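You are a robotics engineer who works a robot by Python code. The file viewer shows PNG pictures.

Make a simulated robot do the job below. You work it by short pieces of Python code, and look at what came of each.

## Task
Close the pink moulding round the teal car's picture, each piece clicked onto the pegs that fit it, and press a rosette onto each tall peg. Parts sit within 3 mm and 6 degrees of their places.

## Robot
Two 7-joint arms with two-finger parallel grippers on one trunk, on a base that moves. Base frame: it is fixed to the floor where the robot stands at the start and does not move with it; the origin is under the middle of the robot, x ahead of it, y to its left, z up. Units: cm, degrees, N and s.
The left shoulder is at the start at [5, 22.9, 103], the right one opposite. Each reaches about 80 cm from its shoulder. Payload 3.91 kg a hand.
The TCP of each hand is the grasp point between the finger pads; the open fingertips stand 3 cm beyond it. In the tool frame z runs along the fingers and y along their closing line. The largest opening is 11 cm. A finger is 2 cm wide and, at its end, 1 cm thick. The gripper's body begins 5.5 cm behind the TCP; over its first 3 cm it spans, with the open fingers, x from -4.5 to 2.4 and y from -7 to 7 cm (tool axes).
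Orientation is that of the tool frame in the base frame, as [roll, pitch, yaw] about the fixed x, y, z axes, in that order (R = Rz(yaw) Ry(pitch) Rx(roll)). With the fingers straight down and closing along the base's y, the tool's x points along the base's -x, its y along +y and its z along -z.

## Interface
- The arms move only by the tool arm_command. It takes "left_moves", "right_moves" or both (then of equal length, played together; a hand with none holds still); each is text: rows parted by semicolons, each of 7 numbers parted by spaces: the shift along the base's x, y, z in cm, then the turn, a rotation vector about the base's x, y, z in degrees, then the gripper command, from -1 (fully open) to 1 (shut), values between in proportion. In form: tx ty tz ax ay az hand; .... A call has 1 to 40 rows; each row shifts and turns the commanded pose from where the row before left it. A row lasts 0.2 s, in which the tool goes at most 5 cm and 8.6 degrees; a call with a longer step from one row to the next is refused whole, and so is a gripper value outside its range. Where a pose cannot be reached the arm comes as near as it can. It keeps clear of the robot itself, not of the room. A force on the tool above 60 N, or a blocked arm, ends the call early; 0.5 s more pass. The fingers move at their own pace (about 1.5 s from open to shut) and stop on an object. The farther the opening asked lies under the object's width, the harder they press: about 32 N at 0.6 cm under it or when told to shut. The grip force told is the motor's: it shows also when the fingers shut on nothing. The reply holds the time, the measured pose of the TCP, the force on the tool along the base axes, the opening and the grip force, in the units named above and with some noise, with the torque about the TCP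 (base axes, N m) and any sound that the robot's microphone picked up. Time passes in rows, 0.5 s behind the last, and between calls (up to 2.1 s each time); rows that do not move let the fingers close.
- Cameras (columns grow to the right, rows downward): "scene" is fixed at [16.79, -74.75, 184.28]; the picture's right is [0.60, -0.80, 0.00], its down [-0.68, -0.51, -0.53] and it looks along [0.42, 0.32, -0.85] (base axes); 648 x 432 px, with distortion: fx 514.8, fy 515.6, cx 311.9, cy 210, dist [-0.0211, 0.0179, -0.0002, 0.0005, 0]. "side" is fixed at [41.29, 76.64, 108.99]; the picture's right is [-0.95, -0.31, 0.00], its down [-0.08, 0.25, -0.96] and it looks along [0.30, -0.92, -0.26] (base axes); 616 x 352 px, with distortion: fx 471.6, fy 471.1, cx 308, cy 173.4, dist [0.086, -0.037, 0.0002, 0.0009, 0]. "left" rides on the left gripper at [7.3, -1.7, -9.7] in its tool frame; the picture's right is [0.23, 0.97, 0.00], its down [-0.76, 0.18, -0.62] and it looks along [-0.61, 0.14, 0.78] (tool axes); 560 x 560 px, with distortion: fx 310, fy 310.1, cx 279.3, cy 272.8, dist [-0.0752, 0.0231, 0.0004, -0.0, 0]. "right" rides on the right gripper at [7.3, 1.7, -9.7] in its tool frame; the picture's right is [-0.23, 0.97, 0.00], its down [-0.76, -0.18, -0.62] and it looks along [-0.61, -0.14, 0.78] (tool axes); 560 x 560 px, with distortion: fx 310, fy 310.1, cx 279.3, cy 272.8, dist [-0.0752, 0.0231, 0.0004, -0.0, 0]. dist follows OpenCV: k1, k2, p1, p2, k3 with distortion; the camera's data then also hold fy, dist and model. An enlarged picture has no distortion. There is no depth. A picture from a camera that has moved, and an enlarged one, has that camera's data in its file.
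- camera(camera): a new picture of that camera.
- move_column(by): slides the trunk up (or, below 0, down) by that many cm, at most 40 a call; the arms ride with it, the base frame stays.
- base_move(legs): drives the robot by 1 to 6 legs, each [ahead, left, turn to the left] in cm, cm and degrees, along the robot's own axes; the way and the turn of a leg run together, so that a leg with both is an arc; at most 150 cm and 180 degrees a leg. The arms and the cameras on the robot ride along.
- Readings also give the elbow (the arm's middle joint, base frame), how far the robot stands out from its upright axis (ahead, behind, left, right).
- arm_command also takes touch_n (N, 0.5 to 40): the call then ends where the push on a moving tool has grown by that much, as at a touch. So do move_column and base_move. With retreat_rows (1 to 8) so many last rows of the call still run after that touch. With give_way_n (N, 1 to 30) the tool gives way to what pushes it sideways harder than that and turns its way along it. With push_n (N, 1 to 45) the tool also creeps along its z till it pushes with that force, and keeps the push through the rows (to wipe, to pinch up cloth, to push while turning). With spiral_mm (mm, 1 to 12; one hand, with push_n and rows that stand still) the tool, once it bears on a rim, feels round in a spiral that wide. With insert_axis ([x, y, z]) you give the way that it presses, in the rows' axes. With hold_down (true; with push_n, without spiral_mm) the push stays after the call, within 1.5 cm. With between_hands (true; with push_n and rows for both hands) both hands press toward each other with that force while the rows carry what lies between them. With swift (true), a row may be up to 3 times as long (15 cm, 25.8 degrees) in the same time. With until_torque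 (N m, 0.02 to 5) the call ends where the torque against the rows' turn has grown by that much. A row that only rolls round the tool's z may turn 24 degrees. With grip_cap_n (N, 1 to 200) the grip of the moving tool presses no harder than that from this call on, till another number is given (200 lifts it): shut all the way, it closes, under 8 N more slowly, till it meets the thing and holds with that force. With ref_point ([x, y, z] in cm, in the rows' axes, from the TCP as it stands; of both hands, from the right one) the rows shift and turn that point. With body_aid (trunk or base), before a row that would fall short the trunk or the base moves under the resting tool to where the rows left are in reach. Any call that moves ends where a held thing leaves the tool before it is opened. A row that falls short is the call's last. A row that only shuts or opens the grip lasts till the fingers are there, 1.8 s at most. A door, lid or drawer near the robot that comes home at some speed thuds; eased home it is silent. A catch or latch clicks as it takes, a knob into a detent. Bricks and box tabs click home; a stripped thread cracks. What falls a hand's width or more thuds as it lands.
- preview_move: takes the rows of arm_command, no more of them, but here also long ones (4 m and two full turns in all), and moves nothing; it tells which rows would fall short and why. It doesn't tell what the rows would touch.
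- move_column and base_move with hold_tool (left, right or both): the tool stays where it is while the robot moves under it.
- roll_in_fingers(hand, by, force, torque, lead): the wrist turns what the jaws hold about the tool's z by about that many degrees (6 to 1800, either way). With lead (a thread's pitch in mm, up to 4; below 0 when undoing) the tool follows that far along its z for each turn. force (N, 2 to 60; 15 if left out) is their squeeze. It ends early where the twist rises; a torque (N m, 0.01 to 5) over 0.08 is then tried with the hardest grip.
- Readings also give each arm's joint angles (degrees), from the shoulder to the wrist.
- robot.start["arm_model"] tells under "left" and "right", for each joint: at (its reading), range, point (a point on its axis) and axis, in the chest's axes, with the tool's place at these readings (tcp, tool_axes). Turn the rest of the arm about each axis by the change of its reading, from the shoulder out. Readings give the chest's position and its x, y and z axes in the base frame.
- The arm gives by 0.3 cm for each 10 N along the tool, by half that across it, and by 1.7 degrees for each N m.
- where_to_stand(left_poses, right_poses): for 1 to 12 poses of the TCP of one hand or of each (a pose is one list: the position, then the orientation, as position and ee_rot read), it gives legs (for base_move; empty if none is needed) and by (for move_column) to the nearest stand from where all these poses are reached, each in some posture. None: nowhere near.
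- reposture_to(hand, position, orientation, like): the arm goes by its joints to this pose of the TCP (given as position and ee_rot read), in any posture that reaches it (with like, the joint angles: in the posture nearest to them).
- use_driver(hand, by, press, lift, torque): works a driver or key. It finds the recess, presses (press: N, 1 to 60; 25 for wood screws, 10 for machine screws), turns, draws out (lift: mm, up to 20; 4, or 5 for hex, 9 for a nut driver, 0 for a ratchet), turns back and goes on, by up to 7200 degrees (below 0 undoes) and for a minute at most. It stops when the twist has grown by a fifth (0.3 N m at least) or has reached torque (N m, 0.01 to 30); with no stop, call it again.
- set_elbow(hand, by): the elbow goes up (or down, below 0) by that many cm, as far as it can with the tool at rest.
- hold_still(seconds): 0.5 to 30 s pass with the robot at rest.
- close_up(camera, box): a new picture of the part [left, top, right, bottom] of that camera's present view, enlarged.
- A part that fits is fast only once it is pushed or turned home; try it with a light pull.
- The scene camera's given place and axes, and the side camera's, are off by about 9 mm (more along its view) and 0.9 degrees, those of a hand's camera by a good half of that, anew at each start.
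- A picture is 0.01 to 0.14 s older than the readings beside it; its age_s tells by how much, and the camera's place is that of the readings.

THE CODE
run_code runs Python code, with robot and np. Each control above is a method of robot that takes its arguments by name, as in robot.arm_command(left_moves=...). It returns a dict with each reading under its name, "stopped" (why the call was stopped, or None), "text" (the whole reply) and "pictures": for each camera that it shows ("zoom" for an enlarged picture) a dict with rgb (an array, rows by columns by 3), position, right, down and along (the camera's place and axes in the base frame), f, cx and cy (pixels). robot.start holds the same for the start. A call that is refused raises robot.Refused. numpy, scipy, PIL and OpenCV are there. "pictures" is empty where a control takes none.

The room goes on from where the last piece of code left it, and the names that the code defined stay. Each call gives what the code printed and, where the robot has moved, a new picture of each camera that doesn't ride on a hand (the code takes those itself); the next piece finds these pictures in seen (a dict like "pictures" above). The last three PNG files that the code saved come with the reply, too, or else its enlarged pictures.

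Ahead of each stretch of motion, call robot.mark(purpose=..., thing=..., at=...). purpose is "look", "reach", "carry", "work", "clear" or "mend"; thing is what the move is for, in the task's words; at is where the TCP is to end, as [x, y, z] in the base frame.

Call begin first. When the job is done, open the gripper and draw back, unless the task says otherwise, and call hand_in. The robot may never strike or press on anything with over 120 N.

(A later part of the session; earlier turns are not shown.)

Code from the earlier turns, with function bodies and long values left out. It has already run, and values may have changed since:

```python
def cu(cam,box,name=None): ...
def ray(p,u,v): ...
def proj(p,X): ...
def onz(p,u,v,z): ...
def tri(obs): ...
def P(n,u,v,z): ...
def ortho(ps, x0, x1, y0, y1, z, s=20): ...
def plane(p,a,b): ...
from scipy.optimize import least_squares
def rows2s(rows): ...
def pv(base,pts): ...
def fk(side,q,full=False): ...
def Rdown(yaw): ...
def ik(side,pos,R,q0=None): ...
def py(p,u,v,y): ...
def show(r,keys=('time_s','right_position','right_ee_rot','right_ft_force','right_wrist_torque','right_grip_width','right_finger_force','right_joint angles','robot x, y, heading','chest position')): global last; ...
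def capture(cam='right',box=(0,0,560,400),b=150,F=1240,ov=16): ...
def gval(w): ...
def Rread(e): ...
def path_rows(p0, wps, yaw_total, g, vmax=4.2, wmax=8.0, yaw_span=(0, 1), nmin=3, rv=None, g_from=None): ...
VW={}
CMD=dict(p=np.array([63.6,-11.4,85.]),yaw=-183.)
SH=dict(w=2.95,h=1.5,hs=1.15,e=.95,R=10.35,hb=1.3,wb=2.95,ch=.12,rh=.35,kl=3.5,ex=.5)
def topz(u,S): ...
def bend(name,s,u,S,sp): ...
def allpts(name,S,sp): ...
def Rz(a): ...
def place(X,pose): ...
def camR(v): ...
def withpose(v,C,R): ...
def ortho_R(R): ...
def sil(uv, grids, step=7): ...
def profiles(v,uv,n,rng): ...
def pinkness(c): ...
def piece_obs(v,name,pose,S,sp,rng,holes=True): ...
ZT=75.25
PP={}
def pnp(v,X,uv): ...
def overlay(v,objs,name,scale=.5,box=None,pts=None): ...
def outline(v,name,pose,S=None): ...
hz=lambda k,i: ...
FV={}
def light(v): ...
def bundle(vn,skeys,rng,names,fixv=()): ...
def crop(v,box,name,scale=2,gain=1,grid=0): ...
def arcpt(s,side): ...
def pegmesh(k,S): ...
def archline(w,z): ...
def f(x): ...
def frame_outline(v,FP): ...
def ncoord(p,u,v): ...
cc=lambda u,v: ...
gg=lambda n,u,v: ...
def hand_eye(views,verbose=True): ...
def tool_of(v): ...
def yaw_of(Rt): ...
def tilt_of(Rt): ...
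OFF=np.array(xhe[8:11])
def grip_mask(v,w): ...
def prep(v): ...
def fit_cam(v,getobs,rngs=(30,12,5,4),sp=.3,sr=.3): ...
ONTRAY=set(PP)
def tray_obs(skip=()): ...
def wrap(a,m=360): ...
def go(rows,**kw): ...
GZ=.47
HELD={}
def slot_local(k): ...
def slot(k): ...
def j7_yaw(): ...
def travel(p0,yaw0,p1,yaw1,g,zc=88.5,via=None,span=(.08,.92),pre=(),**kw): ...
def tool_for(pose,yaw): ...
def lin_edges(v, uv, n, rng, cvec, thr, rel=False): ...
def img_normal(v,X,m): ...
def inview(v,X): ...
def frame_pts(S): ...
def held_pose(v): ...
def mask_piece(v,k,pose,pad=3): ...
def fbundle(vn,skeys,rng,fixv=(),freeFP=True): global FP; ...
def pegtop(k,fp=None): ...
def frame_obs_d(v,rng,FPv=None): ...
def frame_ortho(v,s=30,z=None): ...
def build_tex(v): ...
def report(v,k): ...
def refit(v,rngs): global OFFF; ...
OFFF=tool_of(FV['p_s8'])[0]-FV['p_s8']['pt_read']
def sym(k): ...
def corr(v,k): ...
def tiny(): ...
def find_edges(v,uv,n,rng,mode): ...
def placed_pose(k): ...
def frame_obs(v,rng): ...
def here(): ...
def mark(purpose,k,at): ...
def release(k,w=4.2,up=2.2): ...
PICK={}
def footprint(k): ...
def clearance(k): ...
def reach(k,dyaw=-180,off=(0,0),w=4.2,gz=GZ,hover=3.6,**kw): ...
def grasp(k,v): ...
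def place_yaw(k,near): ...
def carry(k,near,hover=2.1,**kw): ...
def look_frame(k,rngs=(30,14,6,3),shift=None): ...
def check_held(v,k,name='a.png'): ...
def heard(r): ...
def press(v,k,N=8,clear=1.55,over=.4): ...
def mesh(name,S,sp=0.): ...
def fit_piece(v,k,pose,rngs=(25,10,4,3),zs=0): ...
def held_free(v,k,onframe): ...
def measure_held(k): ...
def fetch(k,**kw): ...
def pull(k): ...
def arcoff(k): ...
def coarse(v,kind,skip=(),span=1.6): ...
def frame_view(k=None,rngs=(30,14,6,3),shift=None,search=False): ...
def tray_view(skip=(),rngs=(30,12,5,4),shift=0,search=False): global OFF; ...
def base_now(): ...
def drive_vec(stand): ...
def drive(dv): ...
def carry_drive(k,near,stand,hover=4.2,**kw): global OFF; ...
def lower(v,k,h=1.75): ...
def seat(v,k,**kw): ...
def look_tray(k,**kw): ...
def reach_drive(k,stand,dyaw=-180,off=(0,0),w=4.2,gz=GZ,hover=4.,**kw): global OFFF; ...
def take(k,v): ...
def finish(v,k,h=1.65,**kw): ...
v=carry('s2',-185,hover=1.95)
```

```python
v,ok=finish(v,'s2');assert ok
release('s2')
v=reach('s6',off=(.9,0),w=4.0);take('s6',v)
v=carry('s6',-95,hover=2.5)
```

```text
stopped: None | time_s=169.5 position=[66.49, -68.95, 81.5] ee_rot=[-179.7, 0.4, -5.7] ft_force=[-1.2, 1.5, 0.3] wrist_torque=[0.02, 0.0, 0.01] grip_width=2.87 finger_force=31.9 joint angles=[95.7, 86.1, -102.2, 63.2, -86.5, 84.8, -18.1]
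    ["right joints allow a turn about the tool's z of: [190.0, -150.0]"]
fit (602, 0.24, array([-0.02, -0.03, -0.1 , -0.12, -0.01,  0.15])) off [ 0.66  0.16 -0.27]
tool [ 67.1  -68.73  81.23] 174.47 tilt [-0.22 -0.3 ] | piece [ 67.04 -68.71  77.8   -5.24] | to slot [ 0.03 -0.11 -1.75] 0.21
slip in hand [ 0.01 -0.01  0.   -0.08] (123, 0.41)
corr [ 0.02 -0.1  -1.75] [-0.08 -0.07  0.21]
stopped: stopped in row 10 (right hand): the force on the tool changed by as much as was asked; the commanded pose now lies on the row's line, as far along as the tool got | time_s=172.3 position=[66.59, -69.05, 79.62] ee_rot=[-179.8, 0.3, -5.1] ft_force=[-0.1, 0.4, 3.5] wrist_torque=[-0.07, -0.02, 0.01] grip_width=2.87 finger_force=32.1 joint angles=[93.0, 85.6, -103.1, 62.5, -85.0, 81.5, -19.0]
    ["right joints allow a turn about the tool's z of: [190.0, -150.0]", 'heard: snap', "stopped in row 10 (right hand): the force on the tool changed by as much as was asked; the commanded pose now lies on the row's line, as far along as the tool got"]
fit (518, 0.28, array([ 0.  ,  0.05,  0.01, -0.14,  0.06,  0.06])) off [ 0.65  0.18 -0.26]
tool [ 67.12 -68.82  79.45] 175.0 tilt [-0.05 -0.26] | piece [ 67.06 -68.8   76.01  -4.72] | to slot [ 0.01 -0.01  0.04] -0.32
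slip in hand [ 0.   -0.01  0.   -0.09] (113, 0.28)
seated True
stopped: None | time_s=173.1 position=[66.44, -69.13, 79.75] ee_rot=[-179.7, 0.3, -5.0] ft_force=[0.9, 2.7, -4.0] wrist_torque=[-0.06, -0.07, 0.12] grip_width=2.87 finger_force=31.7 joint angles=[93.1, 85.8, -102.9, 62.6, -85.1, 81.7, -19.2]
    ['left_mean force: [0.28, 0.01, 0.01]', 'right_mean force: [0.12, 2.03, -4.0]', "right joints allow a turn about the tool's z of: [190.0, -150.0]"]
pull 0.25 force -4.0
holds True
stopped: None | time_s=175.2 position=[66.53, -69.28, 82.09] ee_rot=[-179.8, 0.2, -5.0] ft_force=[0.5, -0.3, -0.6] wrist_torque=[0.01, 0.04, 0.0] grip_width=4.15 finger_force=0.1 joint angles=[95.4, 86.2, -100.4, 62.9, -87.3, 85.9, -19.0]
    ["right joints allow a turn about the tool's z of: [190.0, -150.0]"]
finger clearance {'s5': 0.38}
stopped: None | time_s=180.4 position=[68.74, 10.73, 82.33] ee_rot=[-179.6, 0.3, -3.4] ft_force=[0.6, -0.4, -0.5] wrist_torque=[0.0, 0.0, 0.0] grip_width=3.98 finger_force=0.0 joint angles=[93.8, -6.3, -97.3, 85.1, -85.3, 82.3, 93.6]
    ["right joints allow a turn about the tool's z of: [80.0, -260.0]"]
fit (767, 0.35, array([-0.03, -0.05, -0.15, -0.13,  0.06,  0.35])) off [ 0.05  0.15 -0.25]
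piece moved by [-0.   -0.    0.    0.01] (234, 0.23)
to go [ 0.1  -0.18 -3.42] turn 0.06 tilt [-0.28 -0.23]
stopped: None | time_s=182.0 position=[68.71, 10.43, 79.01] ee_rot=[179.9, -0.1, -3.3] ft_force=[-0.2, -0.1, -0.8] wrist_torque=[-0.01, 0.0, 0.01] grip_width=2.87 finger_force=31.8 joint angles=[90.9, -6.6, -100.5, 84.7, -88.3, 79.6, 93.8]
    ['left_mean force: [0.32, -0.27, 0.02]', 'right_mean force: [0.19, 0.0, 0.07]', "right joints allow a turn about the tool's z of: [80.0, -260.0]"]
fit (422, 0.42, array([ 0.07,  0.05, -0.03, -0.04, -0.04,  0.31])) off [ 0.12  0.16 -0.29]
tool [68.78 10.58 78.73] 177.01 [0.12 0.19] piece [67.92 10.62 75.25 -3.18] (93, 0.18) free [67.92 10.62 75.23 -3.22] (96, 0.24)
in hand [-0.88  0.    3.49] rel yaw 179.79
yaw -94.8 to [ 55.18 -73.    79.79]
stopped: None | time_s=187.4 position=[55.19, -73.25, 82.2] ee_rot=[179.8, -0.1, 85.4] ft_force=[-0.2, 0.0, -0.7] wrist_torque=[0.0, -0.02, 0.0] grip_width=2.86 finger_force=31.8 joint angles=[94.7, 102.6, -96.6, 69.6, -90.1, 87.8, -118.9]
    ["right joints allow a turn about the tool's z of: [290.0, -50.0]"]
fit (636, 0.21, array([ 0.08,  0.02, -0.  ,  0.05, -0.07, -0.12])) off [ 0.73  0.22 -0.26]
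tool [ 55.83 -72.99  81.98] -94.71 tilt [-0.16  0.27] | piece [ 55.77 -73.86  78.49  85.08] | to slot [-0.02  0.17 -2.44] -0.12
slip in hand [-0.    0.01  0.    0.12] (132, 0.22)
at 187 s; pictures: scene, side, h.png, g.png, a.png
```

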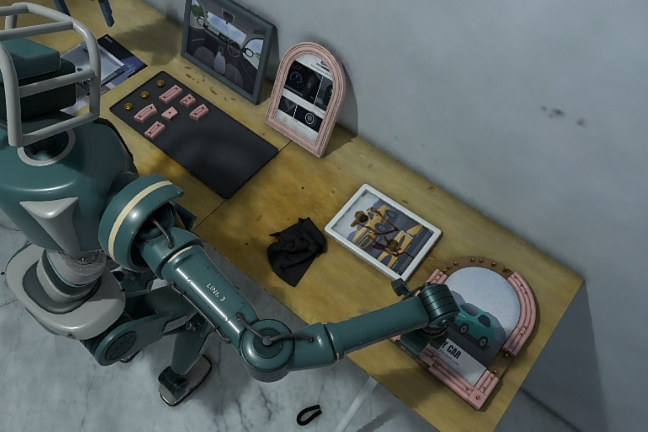

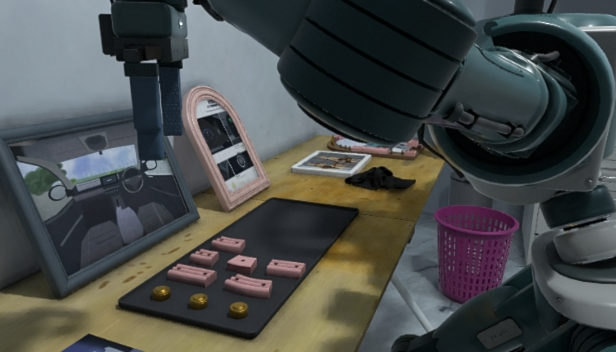

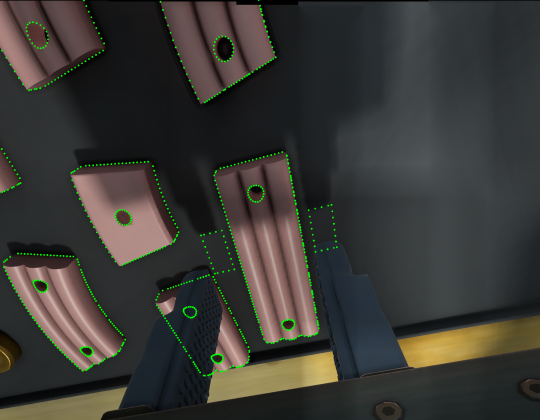

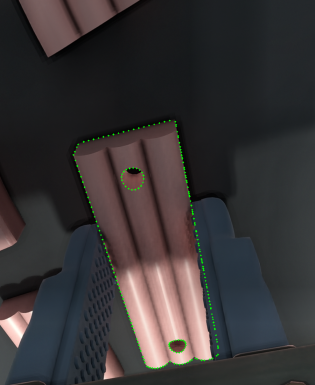

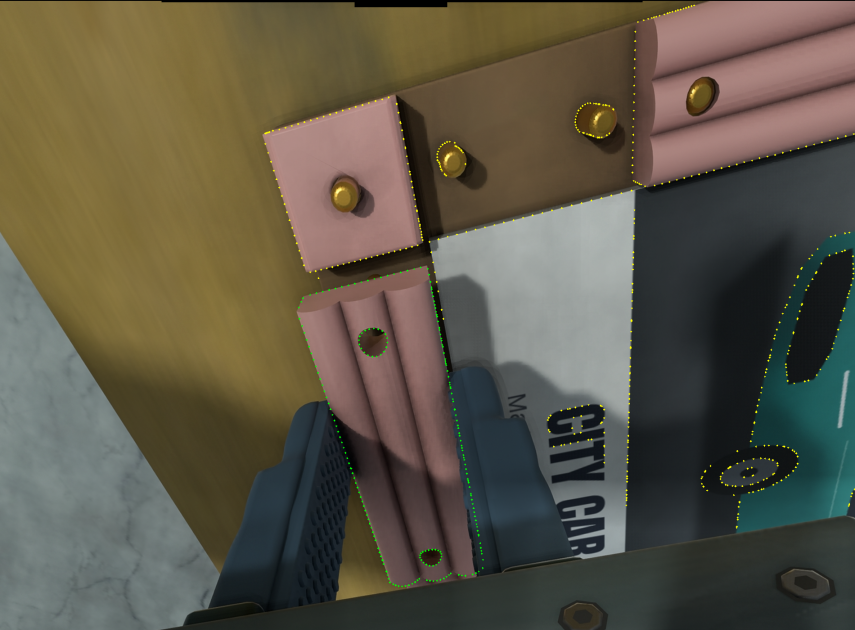

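```python
v,ok=finish(v,'s6')
```

```text
stopped: None | time_s=188.3 position=[55.11, -73.01, 81.32] ee_rot=[179.8, -0.2, 85.2] ft_force=[-0.7, -0.5, -0.6] wrist_torque=[0.0, 0.01, 0.02] grip_width=2.86 finger_force=32.0 joint angles=[94.2, 102.8, -97.7, 70.3, -89.4, 86.1, -118.4]
    ["right joints allow a turn about the tool's z of: [290.0, -50.0]"]
fit (528, 0.23, array([ 0.06, -0.01,  0.13, -0.04, -0.14, -0.05])) off [ 0.81  0.2  -0.13]
tool [ 55.83 -72.75  81.2 ] -94.75 tilt [-0.2   0.37] | piece [ 55.79 -73.61  77.7   85.04] | to slot [-0.03 -0.08 -1.65] -0.08
slip in hand [-0.01  0.01  0.    0.13] (118, 0.35)
corr [-0.02 -0.08 -1.65] [-0.01  0.17 -0.08]
stopped: stopped in row 10 (right hand): the force on the tool changed by as much as was asked; the commanded pose now lies on the row's line, as far along as the tool got | time_s=191.2 position=[55.15, -73.02, 79.75] ee_rot=[180.0, 0.0, 84.8] ft_force=[-0.7, -0.1, 2.3] wrist_torque=[0.09, -0.09, -0.02] grip_width=2.86 finger_force=32.2 joint angles=[92.7, 102.3, -100.0, 69.6, -87.9, 82.8, -118.1]
    ["right joints allow a turn about the tool's z of: [290.0, -50.0]", 'heard: snap', "stopped in row 10 (right hand): the force on the tool changed by as much as was asked; the commanded pose now lies on the row's line, as far along as the tool got"]
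fit (366, 0.32, array([-0.08, -0.07, -0.12,  0.02, -0.11, -0.07])) off [ 0.73  0.13 -0.26]
tool [ 55.83 -72.83  79.55] -95.24 tilt [-0.05  0.12] | piece [ 55.76 -73.69  76.05  84.55] | to slot [-0.01  0.01 -0.01] 0.42
slip in hand [-0.    0.02  0.    0.18] (103, 0.41)
seated True
stopped: None | time_s=192.0 position=[55.16, -73.02, 79.75] ee_rot=[180.0, -0.1, 84.8] ft_force=[0.9, 0.4, -1.7] wrist_torque=[0.07, -0.1, -0.04] grip_width=2.86 finger_force=32.0 joint angles=[92.6, 102.3, -99.9, 69.8, -87.9, 82.9, -118.1]
    ['left_mean force: [0.26, -0.04, 0.12]', 'right_mean force: [-0.07, -0.28, -1.8]', "right joints allow a turn about the tool's z of: [290.0, -50.0]"]
pull 0.2 force -1.8
holds True
at 192 s; pictures: scene, side, a.png, b.png
```

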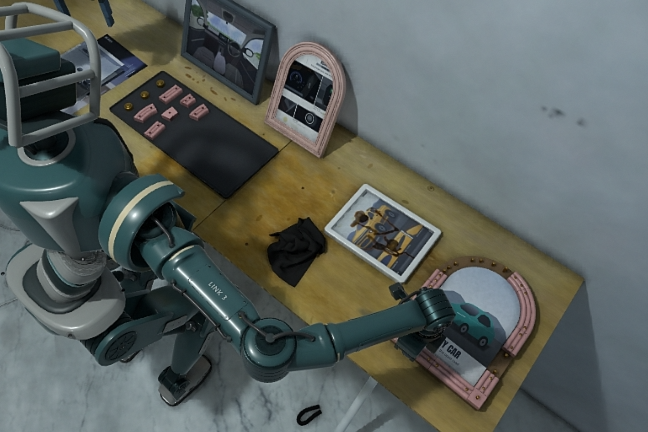

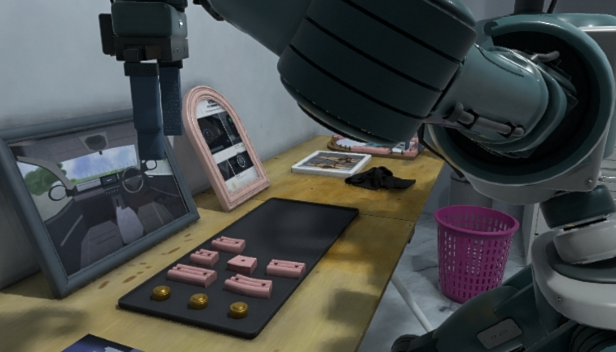

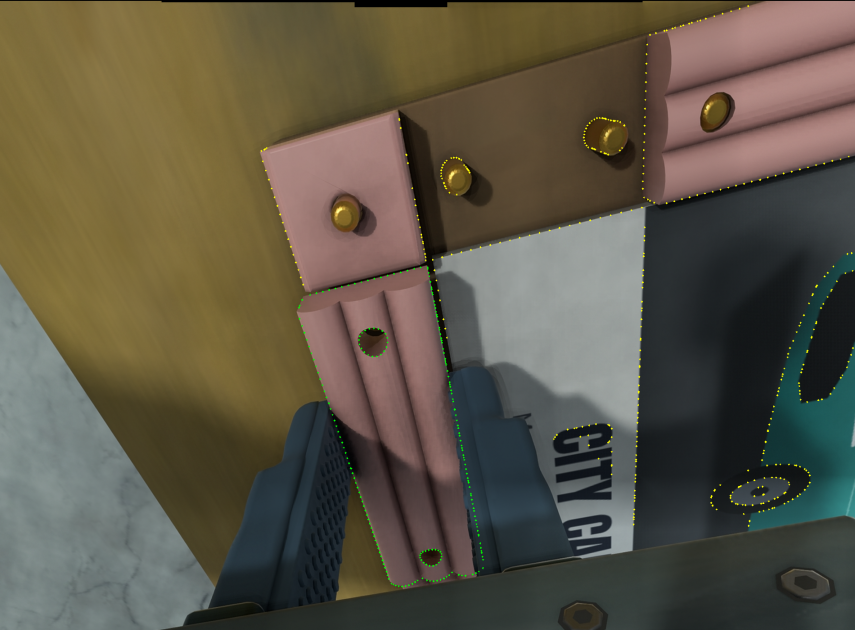

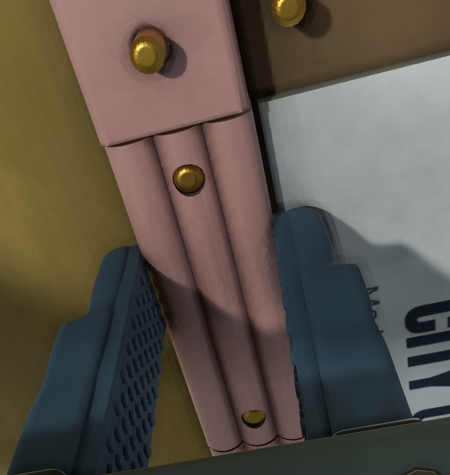

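```python
release('s6')
v=reach('s5');take('s5',v)
v=carry('s5',-185,hover=2.5)
```

```text
stopped: None | time_s=193.3 position=[55.21, -73.04, 82.04] ee_rot=[-179.6, -0.4, 84.7] ft_force=[0.5, -0.6, 0.4] wrist_torque=[0.0, 0.0, 0.02] grip_width=4.18 finger_force=0.1 joint angles=[92.9, 102.3, -95.6, 69.5, -89.4, 87.6, -118.2]
    ["right joints allow a turn about the tool's z of: [290.0, -50.0]"]
finger clearance {}
stopped: None | time_s=198.9 position=[64.96, 15.33, 82.61] ee_rot=[-179.8, -0.1, 3.7] ft_force=[0.0, 0.1, 0.0] wrist_torque=[-0.01, 0.0, -0.01] grip_width=4.18 finger_force=0.1 joint angles=[93.4, -14.9, -95.3, 81.4, -85.8, 84.2, 91.7]
    ["right joints allow a turn about the tool's z of: [80.0, -260.0]"]
fit (404, 0.28, array([ 0.03,  0.03,  0.02, -0.07, -0.  ,  0.27])) off [ 0.15  0.14 -0.26]
piece moved by [ 0.   -0.    0.    0.01] (176, 0.14)
to go [ 0.09 -0.07 -3.71] turn -0.49 tilt [-0.1   0.08]
stopped: None | time_s=200.6 position=[65.07, 15.11, 78.89] ee_rot=[-179.8, -0.1, 3.2] ft_force=[0.6, 0.5, -0.3] wrist_torque=[-0.03, -0.04, 0.01] grip_width=2.89 finger_force=31.7 joint angles=[90.0, -15.1, -99.0, 81.1, -88.6, 80.9, 92.3]
    ['left_mean force: [-0.18, 0.27, 0.09]', 'right_mean force: [0.17, -0.03, -0.1]', "right joints allow a turn about the tool's z of: [80.0, -260.0]"]
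fit (222, 0.32, array([-0.06,  0.05,  0.07, -0.2 ,  0.11,  0.38])) off [ 0.06  0.11 -0.18]
tool [65.03 15.26 78.78] -176.4 [-0.06  0.02] piece [65.1  15.26 75.25  3.37] (86, 0.44) free [65.12 15.26 75.29  3.46] (84, 0.17)
in hand [0.08 0.01 3.49] rel yaw 179.86
yaw -184.9 to [ 59.58 -68.34  79.8 ]
stopped: None | time_s=206.0 position=[59.59, -68.24, 82.22] ee_rot=[-179.8, -0.1, -4.4] ft_force=[0.8, 0.2, -0.8] wrist_torque=[0.0, 0.0, 0.0] grip_width=2.88 finger_force=31.9 joint angles=[93.2, 100.1, -95.4, 78.5, -89.9, 87.7, -17.7]
    ["right joints allow a turn about the tool's z of: [190.0, -150.0]"]
fit (466, 0.33, array([ 0.03,  0.05,  0.02, -0.07,  0.15, -0.12])) off [ 0.74  0.18 -0.23]
tool [ 60.24 -68.12  82.1 ] 175.48 tilt [-0.07  0.  ] | piece [ 60.33 -68.13  78.61  -4.65] | to slot [ 0.07 -0.09 -2.56] -0.38
slip in hand [0.01 0.   0.   0.15] (85, 0.26)
at 206 s; pictures: scene, side, h.png, g.png, a.png
```

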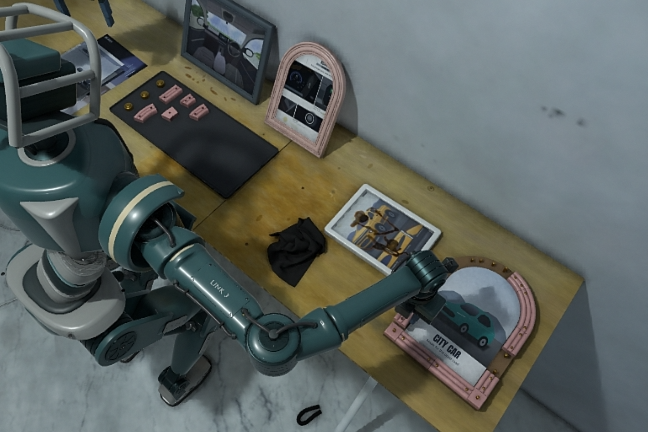

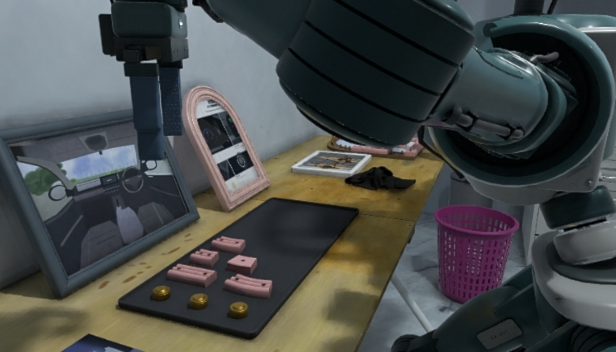

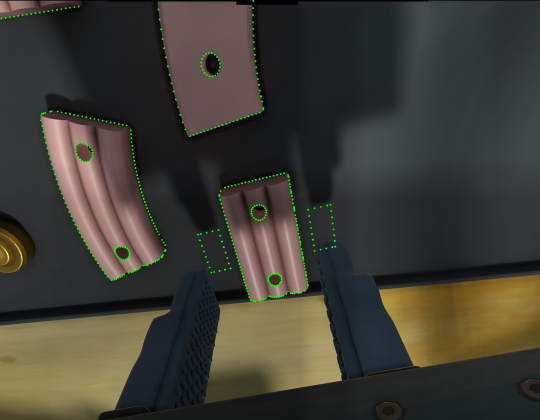

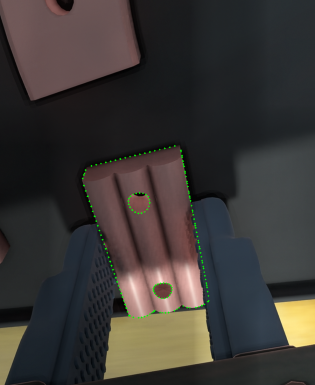

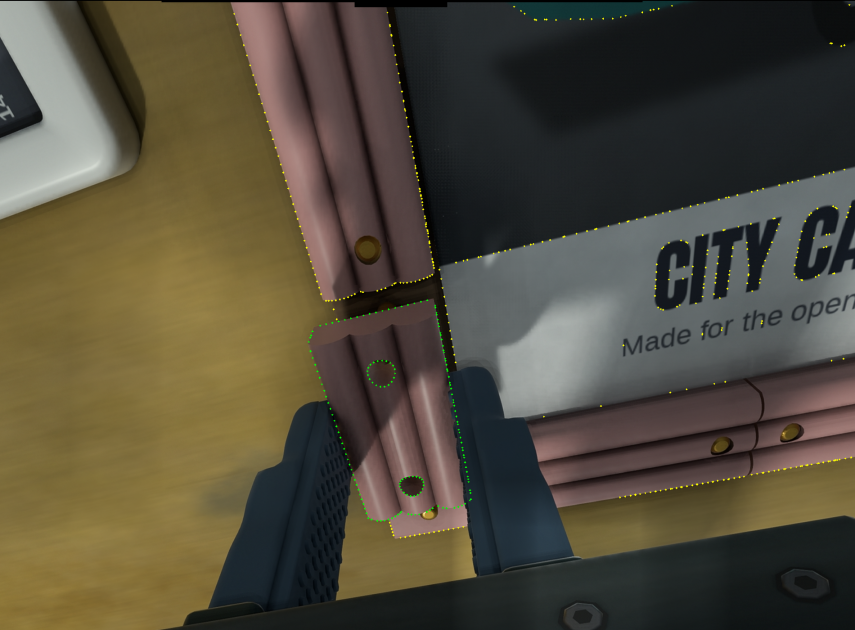

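```python
v,ok=finish(v,'s5');assert ok
release('s5')
v=reach('a2',off=arcoff('a2'));take('a2',v)
v=carry_drive('a2',-257,(31.5,-22.5))
```

```text
stopped: None | time_s=206.9 position=[59.72, -68.38, 81.41] ee_rot=[-179.9, -0.1, -5.1] ft_force=[-0.6, -0.2, 0.5] wrist_torque=[0.0, -0.01, 0.01] grip_width=2.88 finger_force=32.3 joint angles=[92.5, 99.8, -96.5, 78.0, -89.4, 85.9, -17.4]
    ["right joints allow a turn about the tool's z of: [190.0, -150.0]"]
fit (447, 0.39, array([ 0.01,  0.04, -0.03,  0.04,  0.06, -0.01])) off [ 0.74  0.23 -0.25]
tool [ 60.33 -68.19  81.23] 174.95 tilt [-0.12  0.06] | piece [ 60.41 -68.2   77.74  -5.19] | to slot [-0.01 -0.03 -1.69] 0.15
slip in hand [ 0.01 -0.    0.    0.17] (86, 0.39)
corr [-0.01 -0.02 -1.69] [-0.05  0.02  0.15]
stopped: stopped in row 10 (right hand): the force on the tool changed by as much as was asked; the commanded pose now lies on the row's line, as far along as the tool got | time_s=209.7 position=[59.67, -68.38, 79.69] ee_rot=[-179.9, -0.1, -5.1] ft_force=[-0.1, -0.2, 2.2] wrist_torque=[0.02, 0.01, -0.02] grip_width=2.88 finger_force=31.7 joint angles=[90.8, 99.4, -98.3, 77.5, -88.3, 82.6, -17.6]
    ["right joints allow a turn about the tool's z of: [190.0, -150.0]", 'heard: snap', "stopped in row 10 (right hand): the force on the tool changed by as much as was asked; the commanded pose now lies on the row's line, as far along as the tool got"]
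fit (294, 0.32, array([ 0.02, -0.02,  0.05, -0.06,  0.02, -0.03])) off [ 0.76  0.21 -0.2 ]
tool [ 60.33 -68.22  79.57] 174.94 tilt [-0.07  0.1 ] | piece [ 60.42 -68.23  76.08  -5.2 ] | to slot [-0.02  0.   -0.03] 0.16
slip in hand [0.01 0.   0.   0.25] (69, 0.57)
seated True
stopped: None | time_s=210.5 position=[59.67, -68.38, 79.69] ee_rot=[-179.9, -0.1, -5.1] ft_force=[1.0, 0.4, -2.5] wrist_torque=[0.01, -0.01, -0.01] grip_width=2.88 finger_force=31.8 joint angles=[90.8, 99.4, -98.2, 77.6, -88.3, 82.7, -17.6]
    ['left_mean force: [-0.15, 0.0, 0.07]', 'right_mean force: [-0.08, -0.07, -2.49]', "right joints allow a turn about the tool's z of: [190.0, -150.0]"]
pull 0.19 force -2.49
holds True
stopped: None | time_s=211.7 position=[59.68, -68.42, 82.03] ee_rot=[-179.9, -0.2, -5.1] ft_force=[0.6, 0.1, -0.1] wrist_torque=[0.0, -0.01, 0.02] grip_width=4.17 finger_force=0.3 joint angles=[91.6, 99.8, -94.5, 78.0, -89.4, 87.0, -17.5]
    ["right joints allow a turn about the tool's z of: [190.0, -150.0]"]
finger clearance {}
stopped: None | time_s=216.9 position=[77.37, 10.1, 82.5] ee_rot=[-179.8, 0.1, -2.7] ft_force=[-0.2, 0.1, -1.0] wrist_torque=[0.02, 0.02, -0.03] grip_width=4.17 finger_force=0.1 joint angles=[90.0, -8.5, -92.6, 65.2, -88.7, 87.5, 75.7]
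    ["right joints allow a turn about the tool's z of: [90.0, -240.0]"]
fit (483, 0.36, array([-0.01,  0.17, -0.08, -0.04,  0.07,  0.39])) off [ 0.03  0.22 -0.26]
piece moved by [-0. -0.  0. -0.] (165, 0.31)
to go [ 0.06 -0.17 -3.61] turn -0.69 tilt [-0.13 -0.18]
stopped: None | time_s=218.8 position=[77.44, 9.88, 78.93] ee_rot=[179.9, -0.2, -3.3] ft_force=[-0.8, 0.8, -0.2] wrist_torque=[-0.01, 0.0, 0.02] grip_width=2.94 finger_force=32.1 joint angles=[86.8, -8.7, -95.2, 64.7, -91.0, 84.4, 76.3]
    ['left_mean force: [0.04, 0.2, 0.04]', 'right_mean force: [0.07, 0.09, -0.18]', "right joints allow a turn about the tool's z of: [90.0, -240.0]"]
fit (287, 0.35, array([ 0.12,  0.09,  0.08, -0.34,  0.09,  0.28])) off [ 0.13  0.21 -0.18]
tool [77.45 10.15 78.85] 176.98 [0.45 0.15] piece [77.39 10.06 75.25 -3.13] (82, 0.53) free [77.42 10.06 75.3  -2.94] (86, 0.26)
in hand [-0.04  0.06  3.55] rel yaw -179.92
yaw -251.6 to [ 82.95 -76.87  79.79] drive [ -0.01 -20.81   0.  ]
stopped: None | time_s=223.3 position=[83.02, -56.11, 83.98] ee_rot=[-179.9, -0.3, -71.9] ft_force=[-0.3, 0.1, -0.3] wrist_torque=[-0.01, -0.04, 0.02] grip_width=2.94 finger_force=31.6 joint angles=[92.4, 59.8, -93.4, 53.3, -88.4, 89.4, 64.7]
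    ["right joints allow a turn about the tool's z of: [100.0, -230.0]"]
stopped: None | time_s=226.0 position=[83.18, -76.91, 83.84] ee_rot=[-179.9, -0.3, -71.9] ft_force=[-0.7, -0.3, -0.6] grip_width=2.94 robot x, y, heading=[31.59, -22.24, -0.7]
coarse [78.04 -0.06  0.01] median 11.2
fit (510, 0.18, array([ 0.06,  0.03, -0.05, -0.01,  0.16,  0.03])) off [ 0.73  0.25 -0.25]
tool [ 83.83 -76.67  83.77] 108.2 tilt [0.29 0.01] | piece [ 83.76 -76.67  80.22 -71.72] | to slot [-0.12  0.02 -4.18] 0.2
slip in hand [-0.01 -0.    0.    0.11] (117, 0.31)
at 226 s; pictures: scene, side, h.png, g.png, a.png
```

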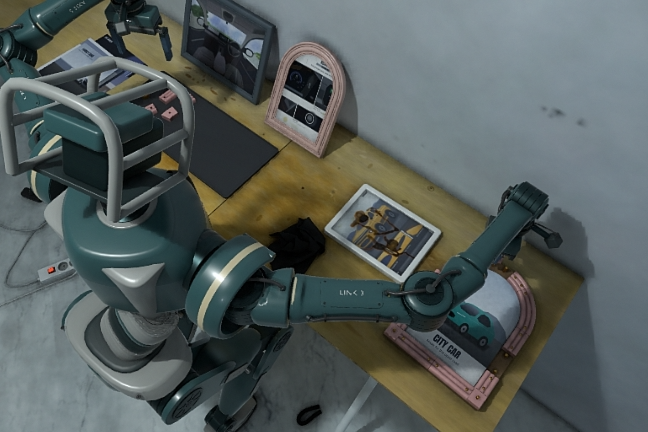

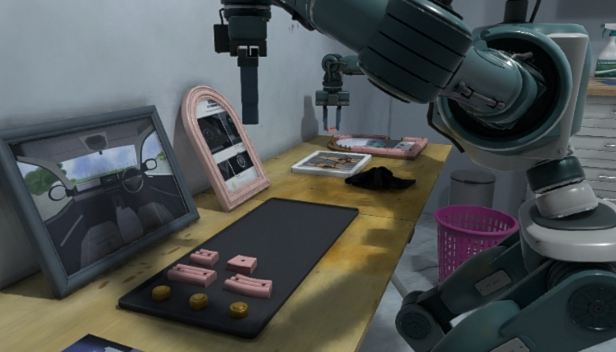

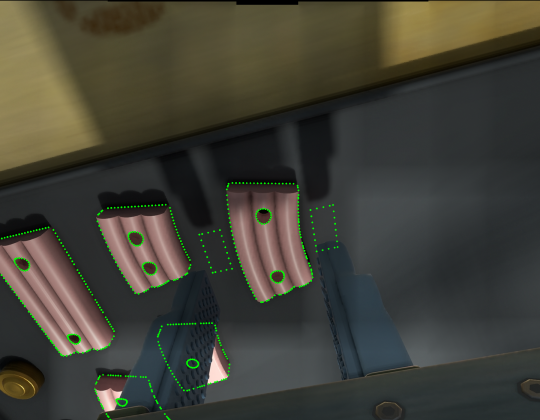

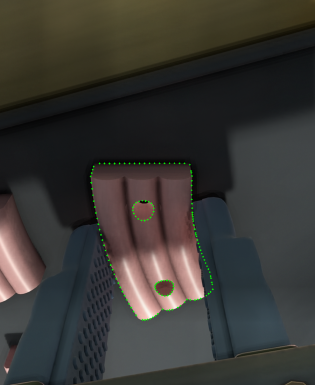

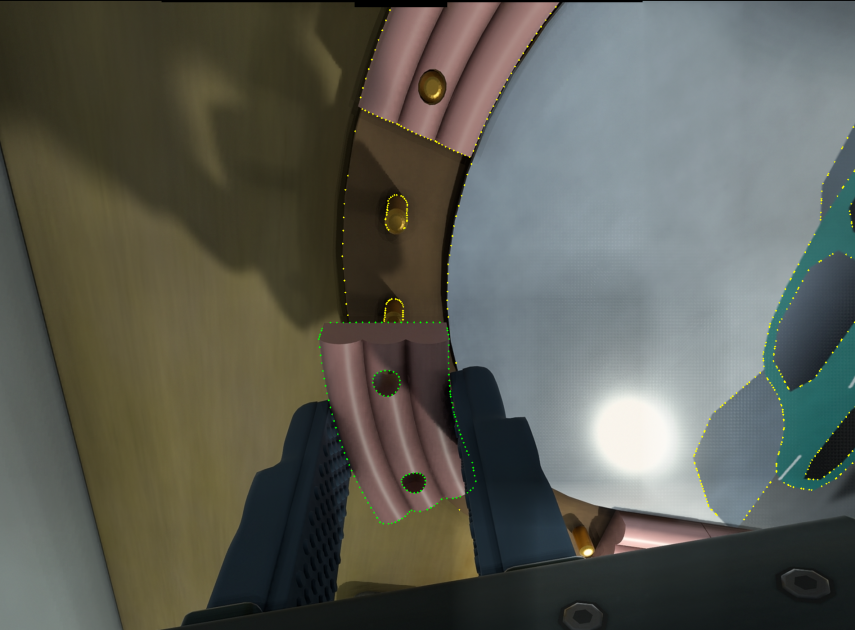

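```python
v,ok=finish(v,'a2');assert ok
release('a2')
v=reach_drive('key',(31.5,0.5),off=(0,-.028));take('key',v)
v=carry_drive('key',-275,(31.5,-27.5))
```

```text
stopped: None | time_s=226.9 position=[83.11, -77.01, 81.49] ee_rot=[-179.9, -0.3, -71.9] ft_force=[-0.4, 0.0, 0.3] wrist_torque=[-0.01, 0.01, 0.01] grip_width=2.94 finger_force=32.1 joint angles=[89.2, 60.0, -93.5, 53.7, -88.0, 86.1, 64.9]
    ["right joints allow a turn about the tool's z of: [100.0, -230.0]"]
fit (357, 0.2, array([ 0.07,  0.01, -0.09, -0.06,  0.14,  0.06])) off [ 0.76  0.25 -0.34]
tool [ 83.67 -76.7   81.17] 108.21 tilt [0.27 0.03] | piece [ 83.6  -76.7   77.63 -71.71] | to slot [ 0.03  0.05 -1.58] 0.19
slip in hand [-0.01 -0.    0.    0.17] (111, 0.32)
corr [ 0.06  0.06 -1.58] [-0.03  0.27  0.19]
stopped: None | time_s=229.3 position=[83.21, -76.83, 79.74] ee_rot=[179.8, -0.2, -71.5] ft_force=[-1.7, 0.5, 5.7] wrist_torque=[0.0, -0.03, 0.03] grip_width=2.94 finger_force=31.8 joint angles=[87.1, 59.2, -93.6, 52.4, -87.6, 84.5, 63.9]
    ["right joints allow a turn about the tool's z of: [100.0, -230.0]", 'heard: snap']
fit (287, 0.35, array([-0.09, -0.06,  0.08,  0.17,  0.09,  0.1 ])) off [ 0.64  0.22 -0.24]
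tool [ 83.73 -76.65  79.58] 108.67 tilt [ 0.07 -0.19] | piece [ 83.64 -76.64  76.03 -71.25] | to slot [-0.01 -0.01  0.02] -0.27
slip in hand [-0.01 -0.    0.    0.2 ] (101, 0.38)
seated True
stopped: None | time_s=230.2 position=[83.21, -76.83, 79.74] ee_rot=[179.8, -0.1, -71.5] ft_force=[-2.0, 1.1, -2.4] wrist_torque=[-0.02, -0.19, -0.05] grip_width=2.94 finger_force=31.9 joint angles=[87.2, 59.3, -93.5, 52.5, -87.7, 84.6, 64.0]
    ['left_mean force: [0.34, -0.01, -0.05]', 'right_mean force: [-1.5, 1.22, -1.25]', "right joints allow a turn about the tool's z of: [100.0, -230.0]"]
pull 0.34 force -1.25
holds True
stopped: None | time_s=231.5 position=[83.28, -76.91, 82.0] ee_rot=[179.4, -0.3, -71.4] ft_force=[0.2, 0.2, 0.0] wrist_torque=[-0.01, -0.02, 0.0] grip_width=4.28 finger_force=0.0 joint angles=[89.8, 59.1, -93.2, 52.5, -88.5, 87.8, 64.1]
    ["right joints allow a turn about the tool's z of: [100.0, -230.0]"]
finger clearance {'a4': 0.95}
stopped: None | time_s=236.2 position=[71.89, -6.87, 82.92] ee_rot=[179.4, -0.3, -3.2] ft_force=[-0.1, -0.3, -0.6] wrist_torque=[-0.03, 0.0, 0.02] grip_width=4.28 finger_force=0.0 joint angles=[91.4, -14.1, -93.2, 69.7, -87.8, 87.8, 86.3]
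    ["right joints allow a turn about the tool's z of: [80.0, -250.0]"]
stopped: None | time_s=238.9 position=[71.9, 16.01, 82.88] ee_rot=[179.4, -0.3, -3.2] ft_force=[0.0, 1.1, -0.4] grip_width=4.28 robot x, y, heading=[31.77, 0.38, -0.5]
coarse [45.72 -0.48  0.08] median 6.5
fit (360, 0.38, array([ 0.06, -0.01,  0.02,  0.04, -0.03,  0.53])) off [-0.33  0.26 -0.17]
piece moved by [-0.   -0.    0.    0.19] (106, 0.24)
to go [ 0.49 -0.16 -4.12] turn -0.29 tilt [0.56 0.31]
stopped: None | time_s=240.5 position=[72.35, 15.9, 78.88] ee_rot=[179.7, 0.1, -3.4] ft_force=[0.3, 0.1, 1.8] wrist_torque=[0.0, -0.02, 0.01] grip_width=2.97 finger_force=31.7 joint angles=[87.4, -14.0, -96.3, 68.3, -90.2, 84.0, 85.4]
    ['left_mean force: [0.06, -0.3, 0.12]', 'right_mean force: [0.01, 0.08, 0.49]', "right joints allow a turn about the tool's z of: [80.0, -250.0]"]
fit (233, 0.42, array([-0.02,  0.13, -0.03, -0.03, -0.04,  0.43])) off [-0.36  0.34 -0.2 ]
tool [71.9  16.21 78.78] 176.99 [0.34 0.03] piece [71.92 16.22 75.25 -2.81] (43, 0.16) free [71.93 16.22 75.27 -2.79] (43, 0.1)
in hand [ 0.02 -0.03  3.52] rel yaw -179.78
yaw -275.3 to [ 83.99 -81.07  79.8 ] drive [ -0.27 -27.9    0.  ]
stopped: None | time_s=245.3 position=[84.27, -53.19, 83.97] ee_rot=[179.9, -0.1, -95.5] ft_force=[0.1, 0.1, -0.1] wrist_torque=[-0.02, 0.0, -0.01] grip_width=2.96 finger_force=31.8 joint angles=[91.2, 57.1, -91.7, 50.8, -89.2, 89.9, 88.6]
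    ["right joints allow a turn about the tool's z of: [80.0, -260.0]"]
stopped: None | time_s=248.2 position=[83.77, -80.84, 83.93] ee_rot=[179.9, 0.0, -95.5] ft_force=[0.2, 0.6, -0.5] grip_width=2.96 robot x, y, heading=[31.25, -27.13, -0.6]
coarse [85.37  0.78  0.15] median 19.3
fit (491, 0.44, array([ 0.04,  0.03, -0.03,  0.01,  0.01,  0.26])) off [ 1.    0.42 -0.26]
tool [ 84.7  -80.39  83.77] 84.77 tilt [ 0.05 -0.13] | piece [ 84.72 -80.42  80.25 -95.  ] | to slot [-0.49 -0.44 -4.21] -0.03
slip in hand [-0.    0.01  0.    0.11] (66, 0.53)
at 248 s; pictures: scene, side, h.png, g.png, a.png
```

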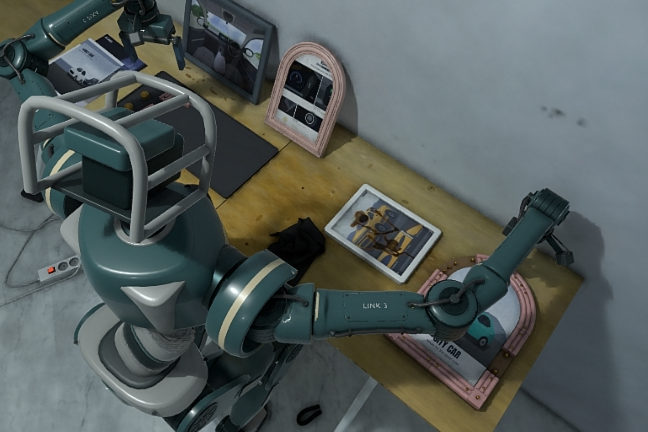

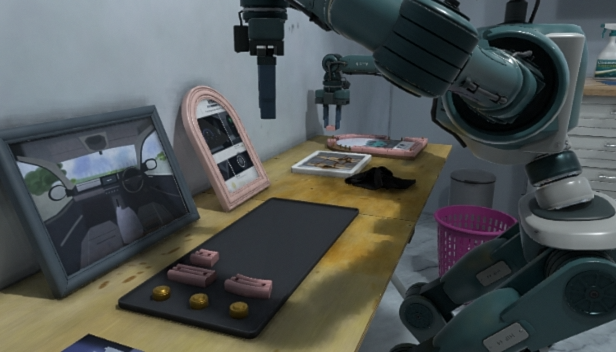

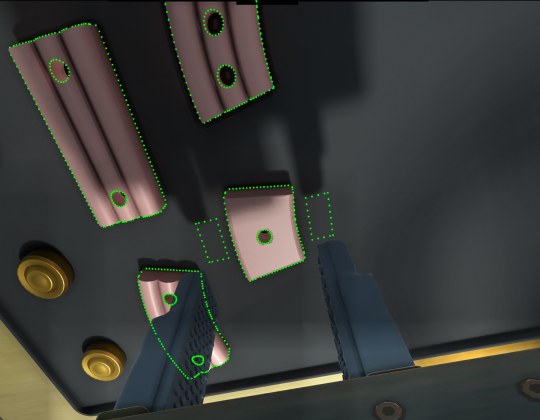

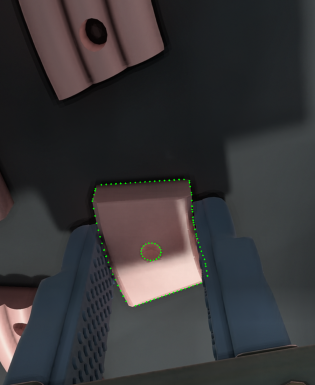

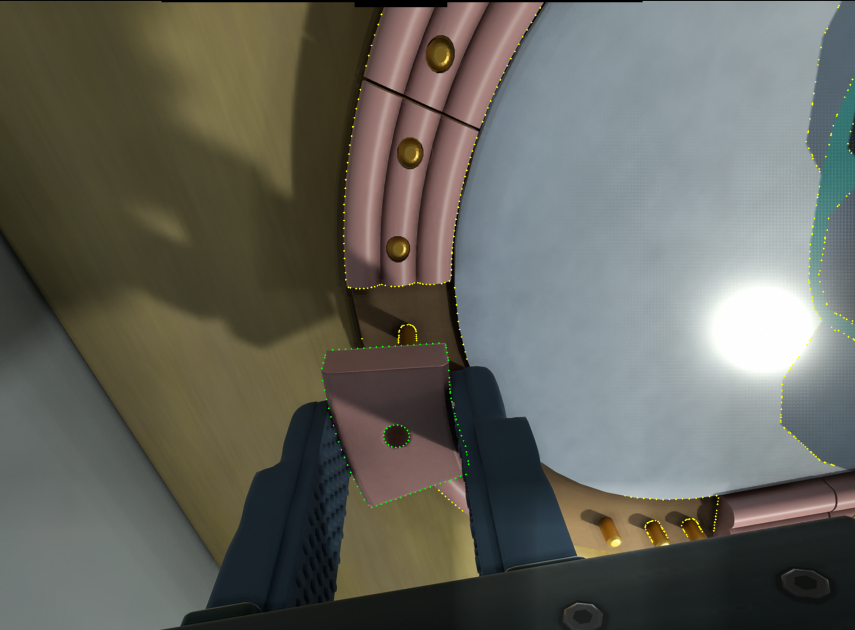

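```python
def travel(p0,yaw0,p1,yaw1,g,zc=88.5,via=None,span=(.08,.92),**kw):
    wps=[[p0[0],p0[1],max(zc,p0[2])]]+(via or [])+[[p1[0],p1[1],max(zc,p1[2])],list(p1)]
    tl=tilt_of(Rread(last['right_ee_rot']))*.7
    rows=path_rows(np.array(p0),wps,yaw1-yaw0,g,yaw_span=span)
    for i in(0,1): rows[i][3:5]=list(tl/2)
    pvw=robot.preview_move(right_moves=rows2s(rows))['text']
    if 'every row' not in pvw: print(pvw);raise RuntimeError('not in reach')
    r=go(rows,**kw);CMD['yaw']=yaw1;return r
def carry_drive(k,near,stand,hover=4.2,**kw):
    yaw=place_yaw(k,near) if k[0]!='r' else near;tp=tool_for(slot(k),yaw)-OFFF;mark('carry',k,tp);dv=drive_vec(stand);print('yaw',round(yaw,1),'to',tp,'drive',dv)
    travel(here(),j7_yaw(),tp+[0,0,hover]-dv,yaw,1,**kw);drive(dv)
    v=frame_view(k,search=True);VW['p_'+k]=v;report(v,k);check_held(v,k);return v
def reach_drive(k,stand,dyaw=-180,off=(0,0),w=4.2,gz=GZ,hover=4.,**kw):
    yaw=PP[k][3]+dyaw;PICK[k]=dict(yaw=yaw,off=off,w=w,gz=gz);print('finger clearance',clearance(k))
    tgt=place(np.array([[*off,gz+3]]),PP[k])[0]-OFF;mark('reach',k,tgt);dv=drive_vec(stand)
    travel(here(),j7_yaw(),tgt+[0,0,hover]-dv,yaw,gval(w),**kw);drive(dv)
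    return look_tray(k,search=True,rngs=(16,10,5,4))
OFF=np.array([-.36,.34,-.2])
v,ok=finish(v,'key',h=2.45)
```

```text
stopped: None | time_s=249.2 position=[83.26, -81.22, 82.07] ee_rot=[179.9, -0.1, -95.5] ft_force=[-0.2, -0.2, 0.6] wrist_torque=[0.02, 0.02, 0.0] grip_width=2.96 finger_force=32.0 joint angles=[89.1, 58.1, -91.8, 51.6, -89.0, 87.8, 88.3]
    ["right joints allow a turn about the tool's z of: [80.0, -260.0]"]
fit (373, 0.34, array([ 0.16, -0.05,  0.06,  0.07, -0.03,  0.24])) off [ 1.14  0.39 -0.19]
tool [ 84.19 -80.82  81.99] 84.76 tilt [ 0.13 -0.11] | piece [ 84.21 -80.86  78.47 -95.01] | to slot [ 0.02 -0.01 -2.43] -0.02
slip in hand [-0.01  0.    0.    0.03] (62, 0.3)
corr [ 0.04 -0.01 -2.43] [ 0.08  0.16 -0.02]
stopped: stopped in row 13 (right hand): the force on the tool changed by as much as was asked; the commanded pose now lies on the row's line, as far along as the tool got | time_s=252.7 position=[83.17, -81.19, 79.75] ee_rot=[179.9, 0.1, -95.6] ft_force=[-0.5, 0.3, 3.3] wrist_torque=[-0.03, -0.13, -0.01] grip_width=2.96 finger_force=32.6 joint angles=[86.1, 57.5, -91.7, 50.3, -88.4, 85.0, 87.6]
    ["right joints allow a turn about the tool's z of: [80.0, -260.0]", 'heard: snap', "stopped in row 13 (right hand): the force on the tool changed by as much as was asked; the commanded pose now lies on the row's line, as far along as the tool got"]
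fit (196, 0.29, array([-0.03, -0.06, -0.11,  0.12,  0.01,  0.16])) off [ 1.09  0.36 -0.29]
tool [ 84.21 -80.87  79.57] 84.68 tilt [-0.16 -0.13] | piece [ 84.24 -80.88  76.06 -95.1 ] | to slot [-0.    0.02 -0.01] 0.06
slip in hand [-0.02 -0.01  0.    0.1 ] (17, 0.17)
seated True
stopped: None | time_s=253.6 position=[83.17, -81.19, 79.75] ee_rot=[179.9, 0.1, -95.6] ft_force=[-2.9, 0.5, -3.0] wrist_torque=[-0.04, -0.22, 0.02] grip_width=2.96 finger_force=31.6 joint angles=[86.2, 57.6, -91.7, 50.5, -88.4, 85.1, 87.7]
    ['left_mean force: [-0.03, 0.29, -0.09]', 'right_mean force: [-3.06, 0.37, -2.55]', "right joints allow a turn about the tool's z of: [80.0, -260.0]"]
pull 0.24 force -2.55
holds True
at 254 s; pictures: scene, side, a.png, b.png
```

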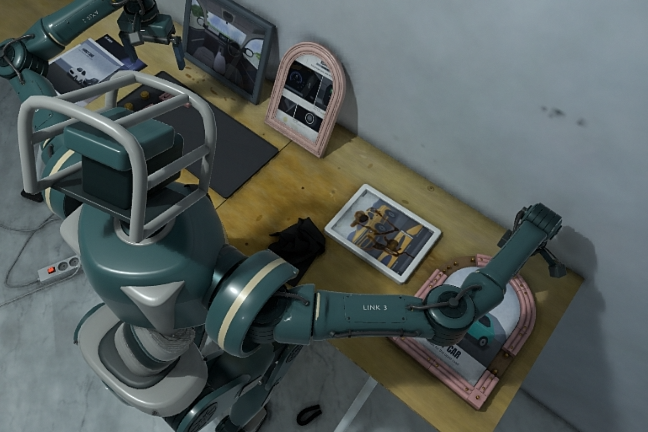

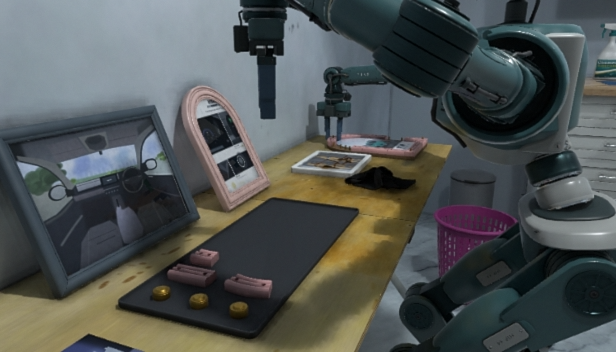

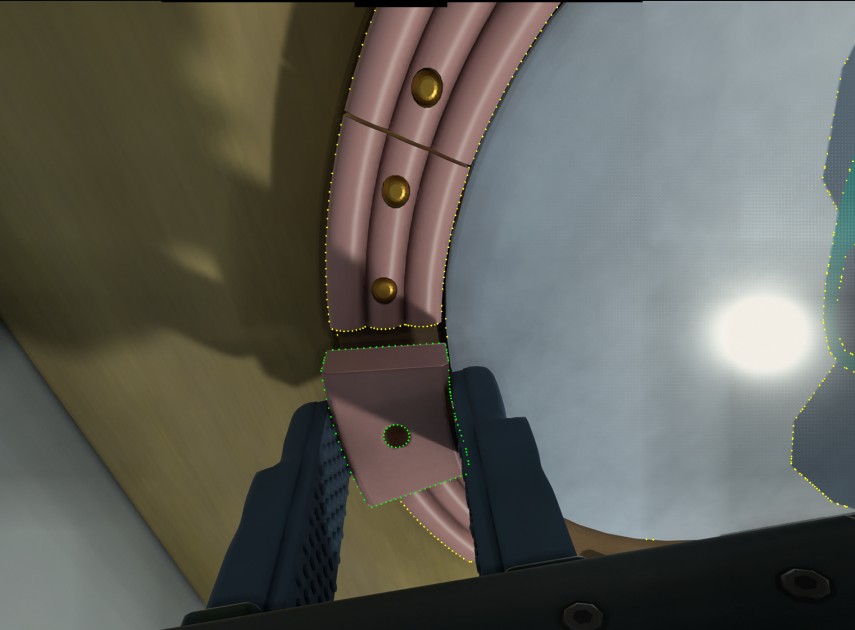

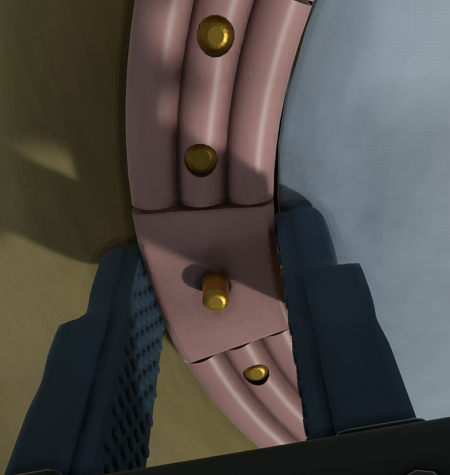

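```python
SH.update(rr=1.2,rz=.95,rc=.12,rb=.85,rt=.62,rH=1.4)
_mesh2=mesh;_pobs=piece_obs
def mesh(name,S,sp=0.):
    if name[0]!='r': return _mesh2(name,S,sp)
    z=np.r_[np.linspace(0,S['rz'],12),S['rz']+S['rc']*np.array([.5,1,1]),S['rz']+S['rc']+(S['rH']-S['rz']-S['rc'])*np.array([.33,.66,1])]
    r=np.r_[np.full(12,S['rr']),S['rr']-S['rc']*np.array([.5,1]),S['rb'],S['rb']+(S['rt']-S['rb'])*np.array([.33,.66,1])];t=np.linspace(0,2*np.pi,96,endpoint=False)
    return np.stack([r[:,None]*np.cos(t),r[:,None]*np.sin(t),np.repeat(z[:,None],96,1)],-1),np.zeros((0,20,3))
def piece_obs(v,name,pose,S,sp,rng,holes=True):
    if name[0]!='r': return _pobs(v,name,pose,S,sp,rng,holes)
    V,_=mesh(name,S);X=place(V.reshape(-1,3),pose)
    if ((X-v['position'])@v['along']).min()<4 or not inview(v,X[::20]).any(): return None
    uv=proj(v,X);ids,n,_=sil(uv,[np.arange(len(X)).reshape(V.shape[:2])],6)
    if len(ids)==0: return None
    d,ok,ci,co=lin_edges(v,uv[ids],n,rng,[-1,-.3,1.3] if not v.get('onframe') else [-1,-.6,1.9],1.2);ok&=(ci[:,0]>1.8*ci[:,2])&(co[:,0]<1.6*co[:,2]+6)
    if ok.sum()<6: return None
    return ids[ok],n[ok],(uv[ids]+d[:,None]*n)[ok]
RP={'r1':np.array([66.97,27.7,ZT,0]),'r2':np.array([72.87,27.5,ZT,0]),'r3':np.array([78.8,27.2,ZT,0])}
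views=[FV['ST'],FV['DT'],FV['L1'],VW['h_key'],VW['g_key'],VW['h_a2'],VW['h_s5']];ks=['rr','rz','rH']
for rng in(14,7,4,3):
    obs=[(v_,k,o) for v_ in views for k in RP if (o:=piece_obs(v_,k,RP[k],SH,0,rng)) is not None]
    def f(x,det=False):
        S=dict(SH,**{k:SH[k]+x[6+i] for i,k in enumerate(ks)});X=allpts('r',S,0)
        res=[((proj(v_,place(X[o[0]],RP[k]+[*x[2*(int(k[1])-1):][:2],0,0]))-o[2])*o[1]).sum(1) for v_,k,o in obs]
        return res if det else np.r_[np.concatenate(res),x]
    s=least_squares(f,np.zeros(6+len(ks)),loss='cauchy');print([(len(a),round(float(np.median(np.abs(a))),2)) for a in f(s.x,True)])
    for i,k in enumerate(RP): RP[k][:2]+=s.x[2*i:2*i+2]
    for i,k in enumerate(ks): SH[k]+=s.x[6+i]
print(RP,{k:round(SH[k],3) for k in ks})
overlay(FV['DT'],[outline(FV['DT'],k,RP[k]) for k in RP],'a.png',1.5,(170,540,800,780))
overlay(VW['h_key'],[outline(VW['h_key'],k,RP[k]) for k in RP],'b.png',1.2,(300,750,800,1330))
```

```text
[(20, 0.54), (21, 0.72), (66, 0.48), (67, 0.59), (66, 0.74), (46, 0.87), (33, 1.81), (24, 1.85), (34, 0.63), (63, 0.57), (76, 0.57), (37, 0.61), (81, 0.77), (42, 0.48), (78, 0.49), (80, 0.71), (46, 0.66), (47, 1.05)]
[(33, 0.7), (29, 0.65), (57, 0.46), (60, 0.39), (58, 0.61), (53, 1.05), (45, 0.69), (45, 1.04), (37, 0.47), (60, 0.59), (74, 0.5), (39, 0.78), (88, 0.74), (43, 0.48), (80, 0.5), (84, 0.52), (61, 0.55), (54, 0.89)]
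[(34, 0.73), (31, 0.68), (55, 0.43), (60, 0.4), (55, 0.6), (57, 0.87), (47, 0.65), (42, 1.06), (33, 0.54), (66, 0.55), (77, 0.46), (38, 0.61), (88, 0.65), (41, 0.45), (77, 0.44), (85, 0.51), (72, 0.46), (57, 0.76)]
[(34, 0.71), (31, 0.66), (53, 0.48), (62, 0.48), (59, 0.55), (51, 0.72), (48, 0.84), (41, 1.01), (35, 0.44), (63, 0.67), (77, 0.53), (40, 0.65), (88, 0.6), (43, 0.5), (74, 0.51), (80, 0.45), (65, 0.5), (56, 0.71)]
{'r1': array([66.81, 27.88, 75.25,  0.  ]), 'r2': array([72.79, 27.58, 75.25,  0.  ]), 'r3': array([78.78, 27.28, 75.25,  0.  ])} {'rr': np.float64(1.175), 'rz': np.float64(0.974), 'rH': np.float64(1.324)}
at 254 s; pictures: a.png, b.png
```

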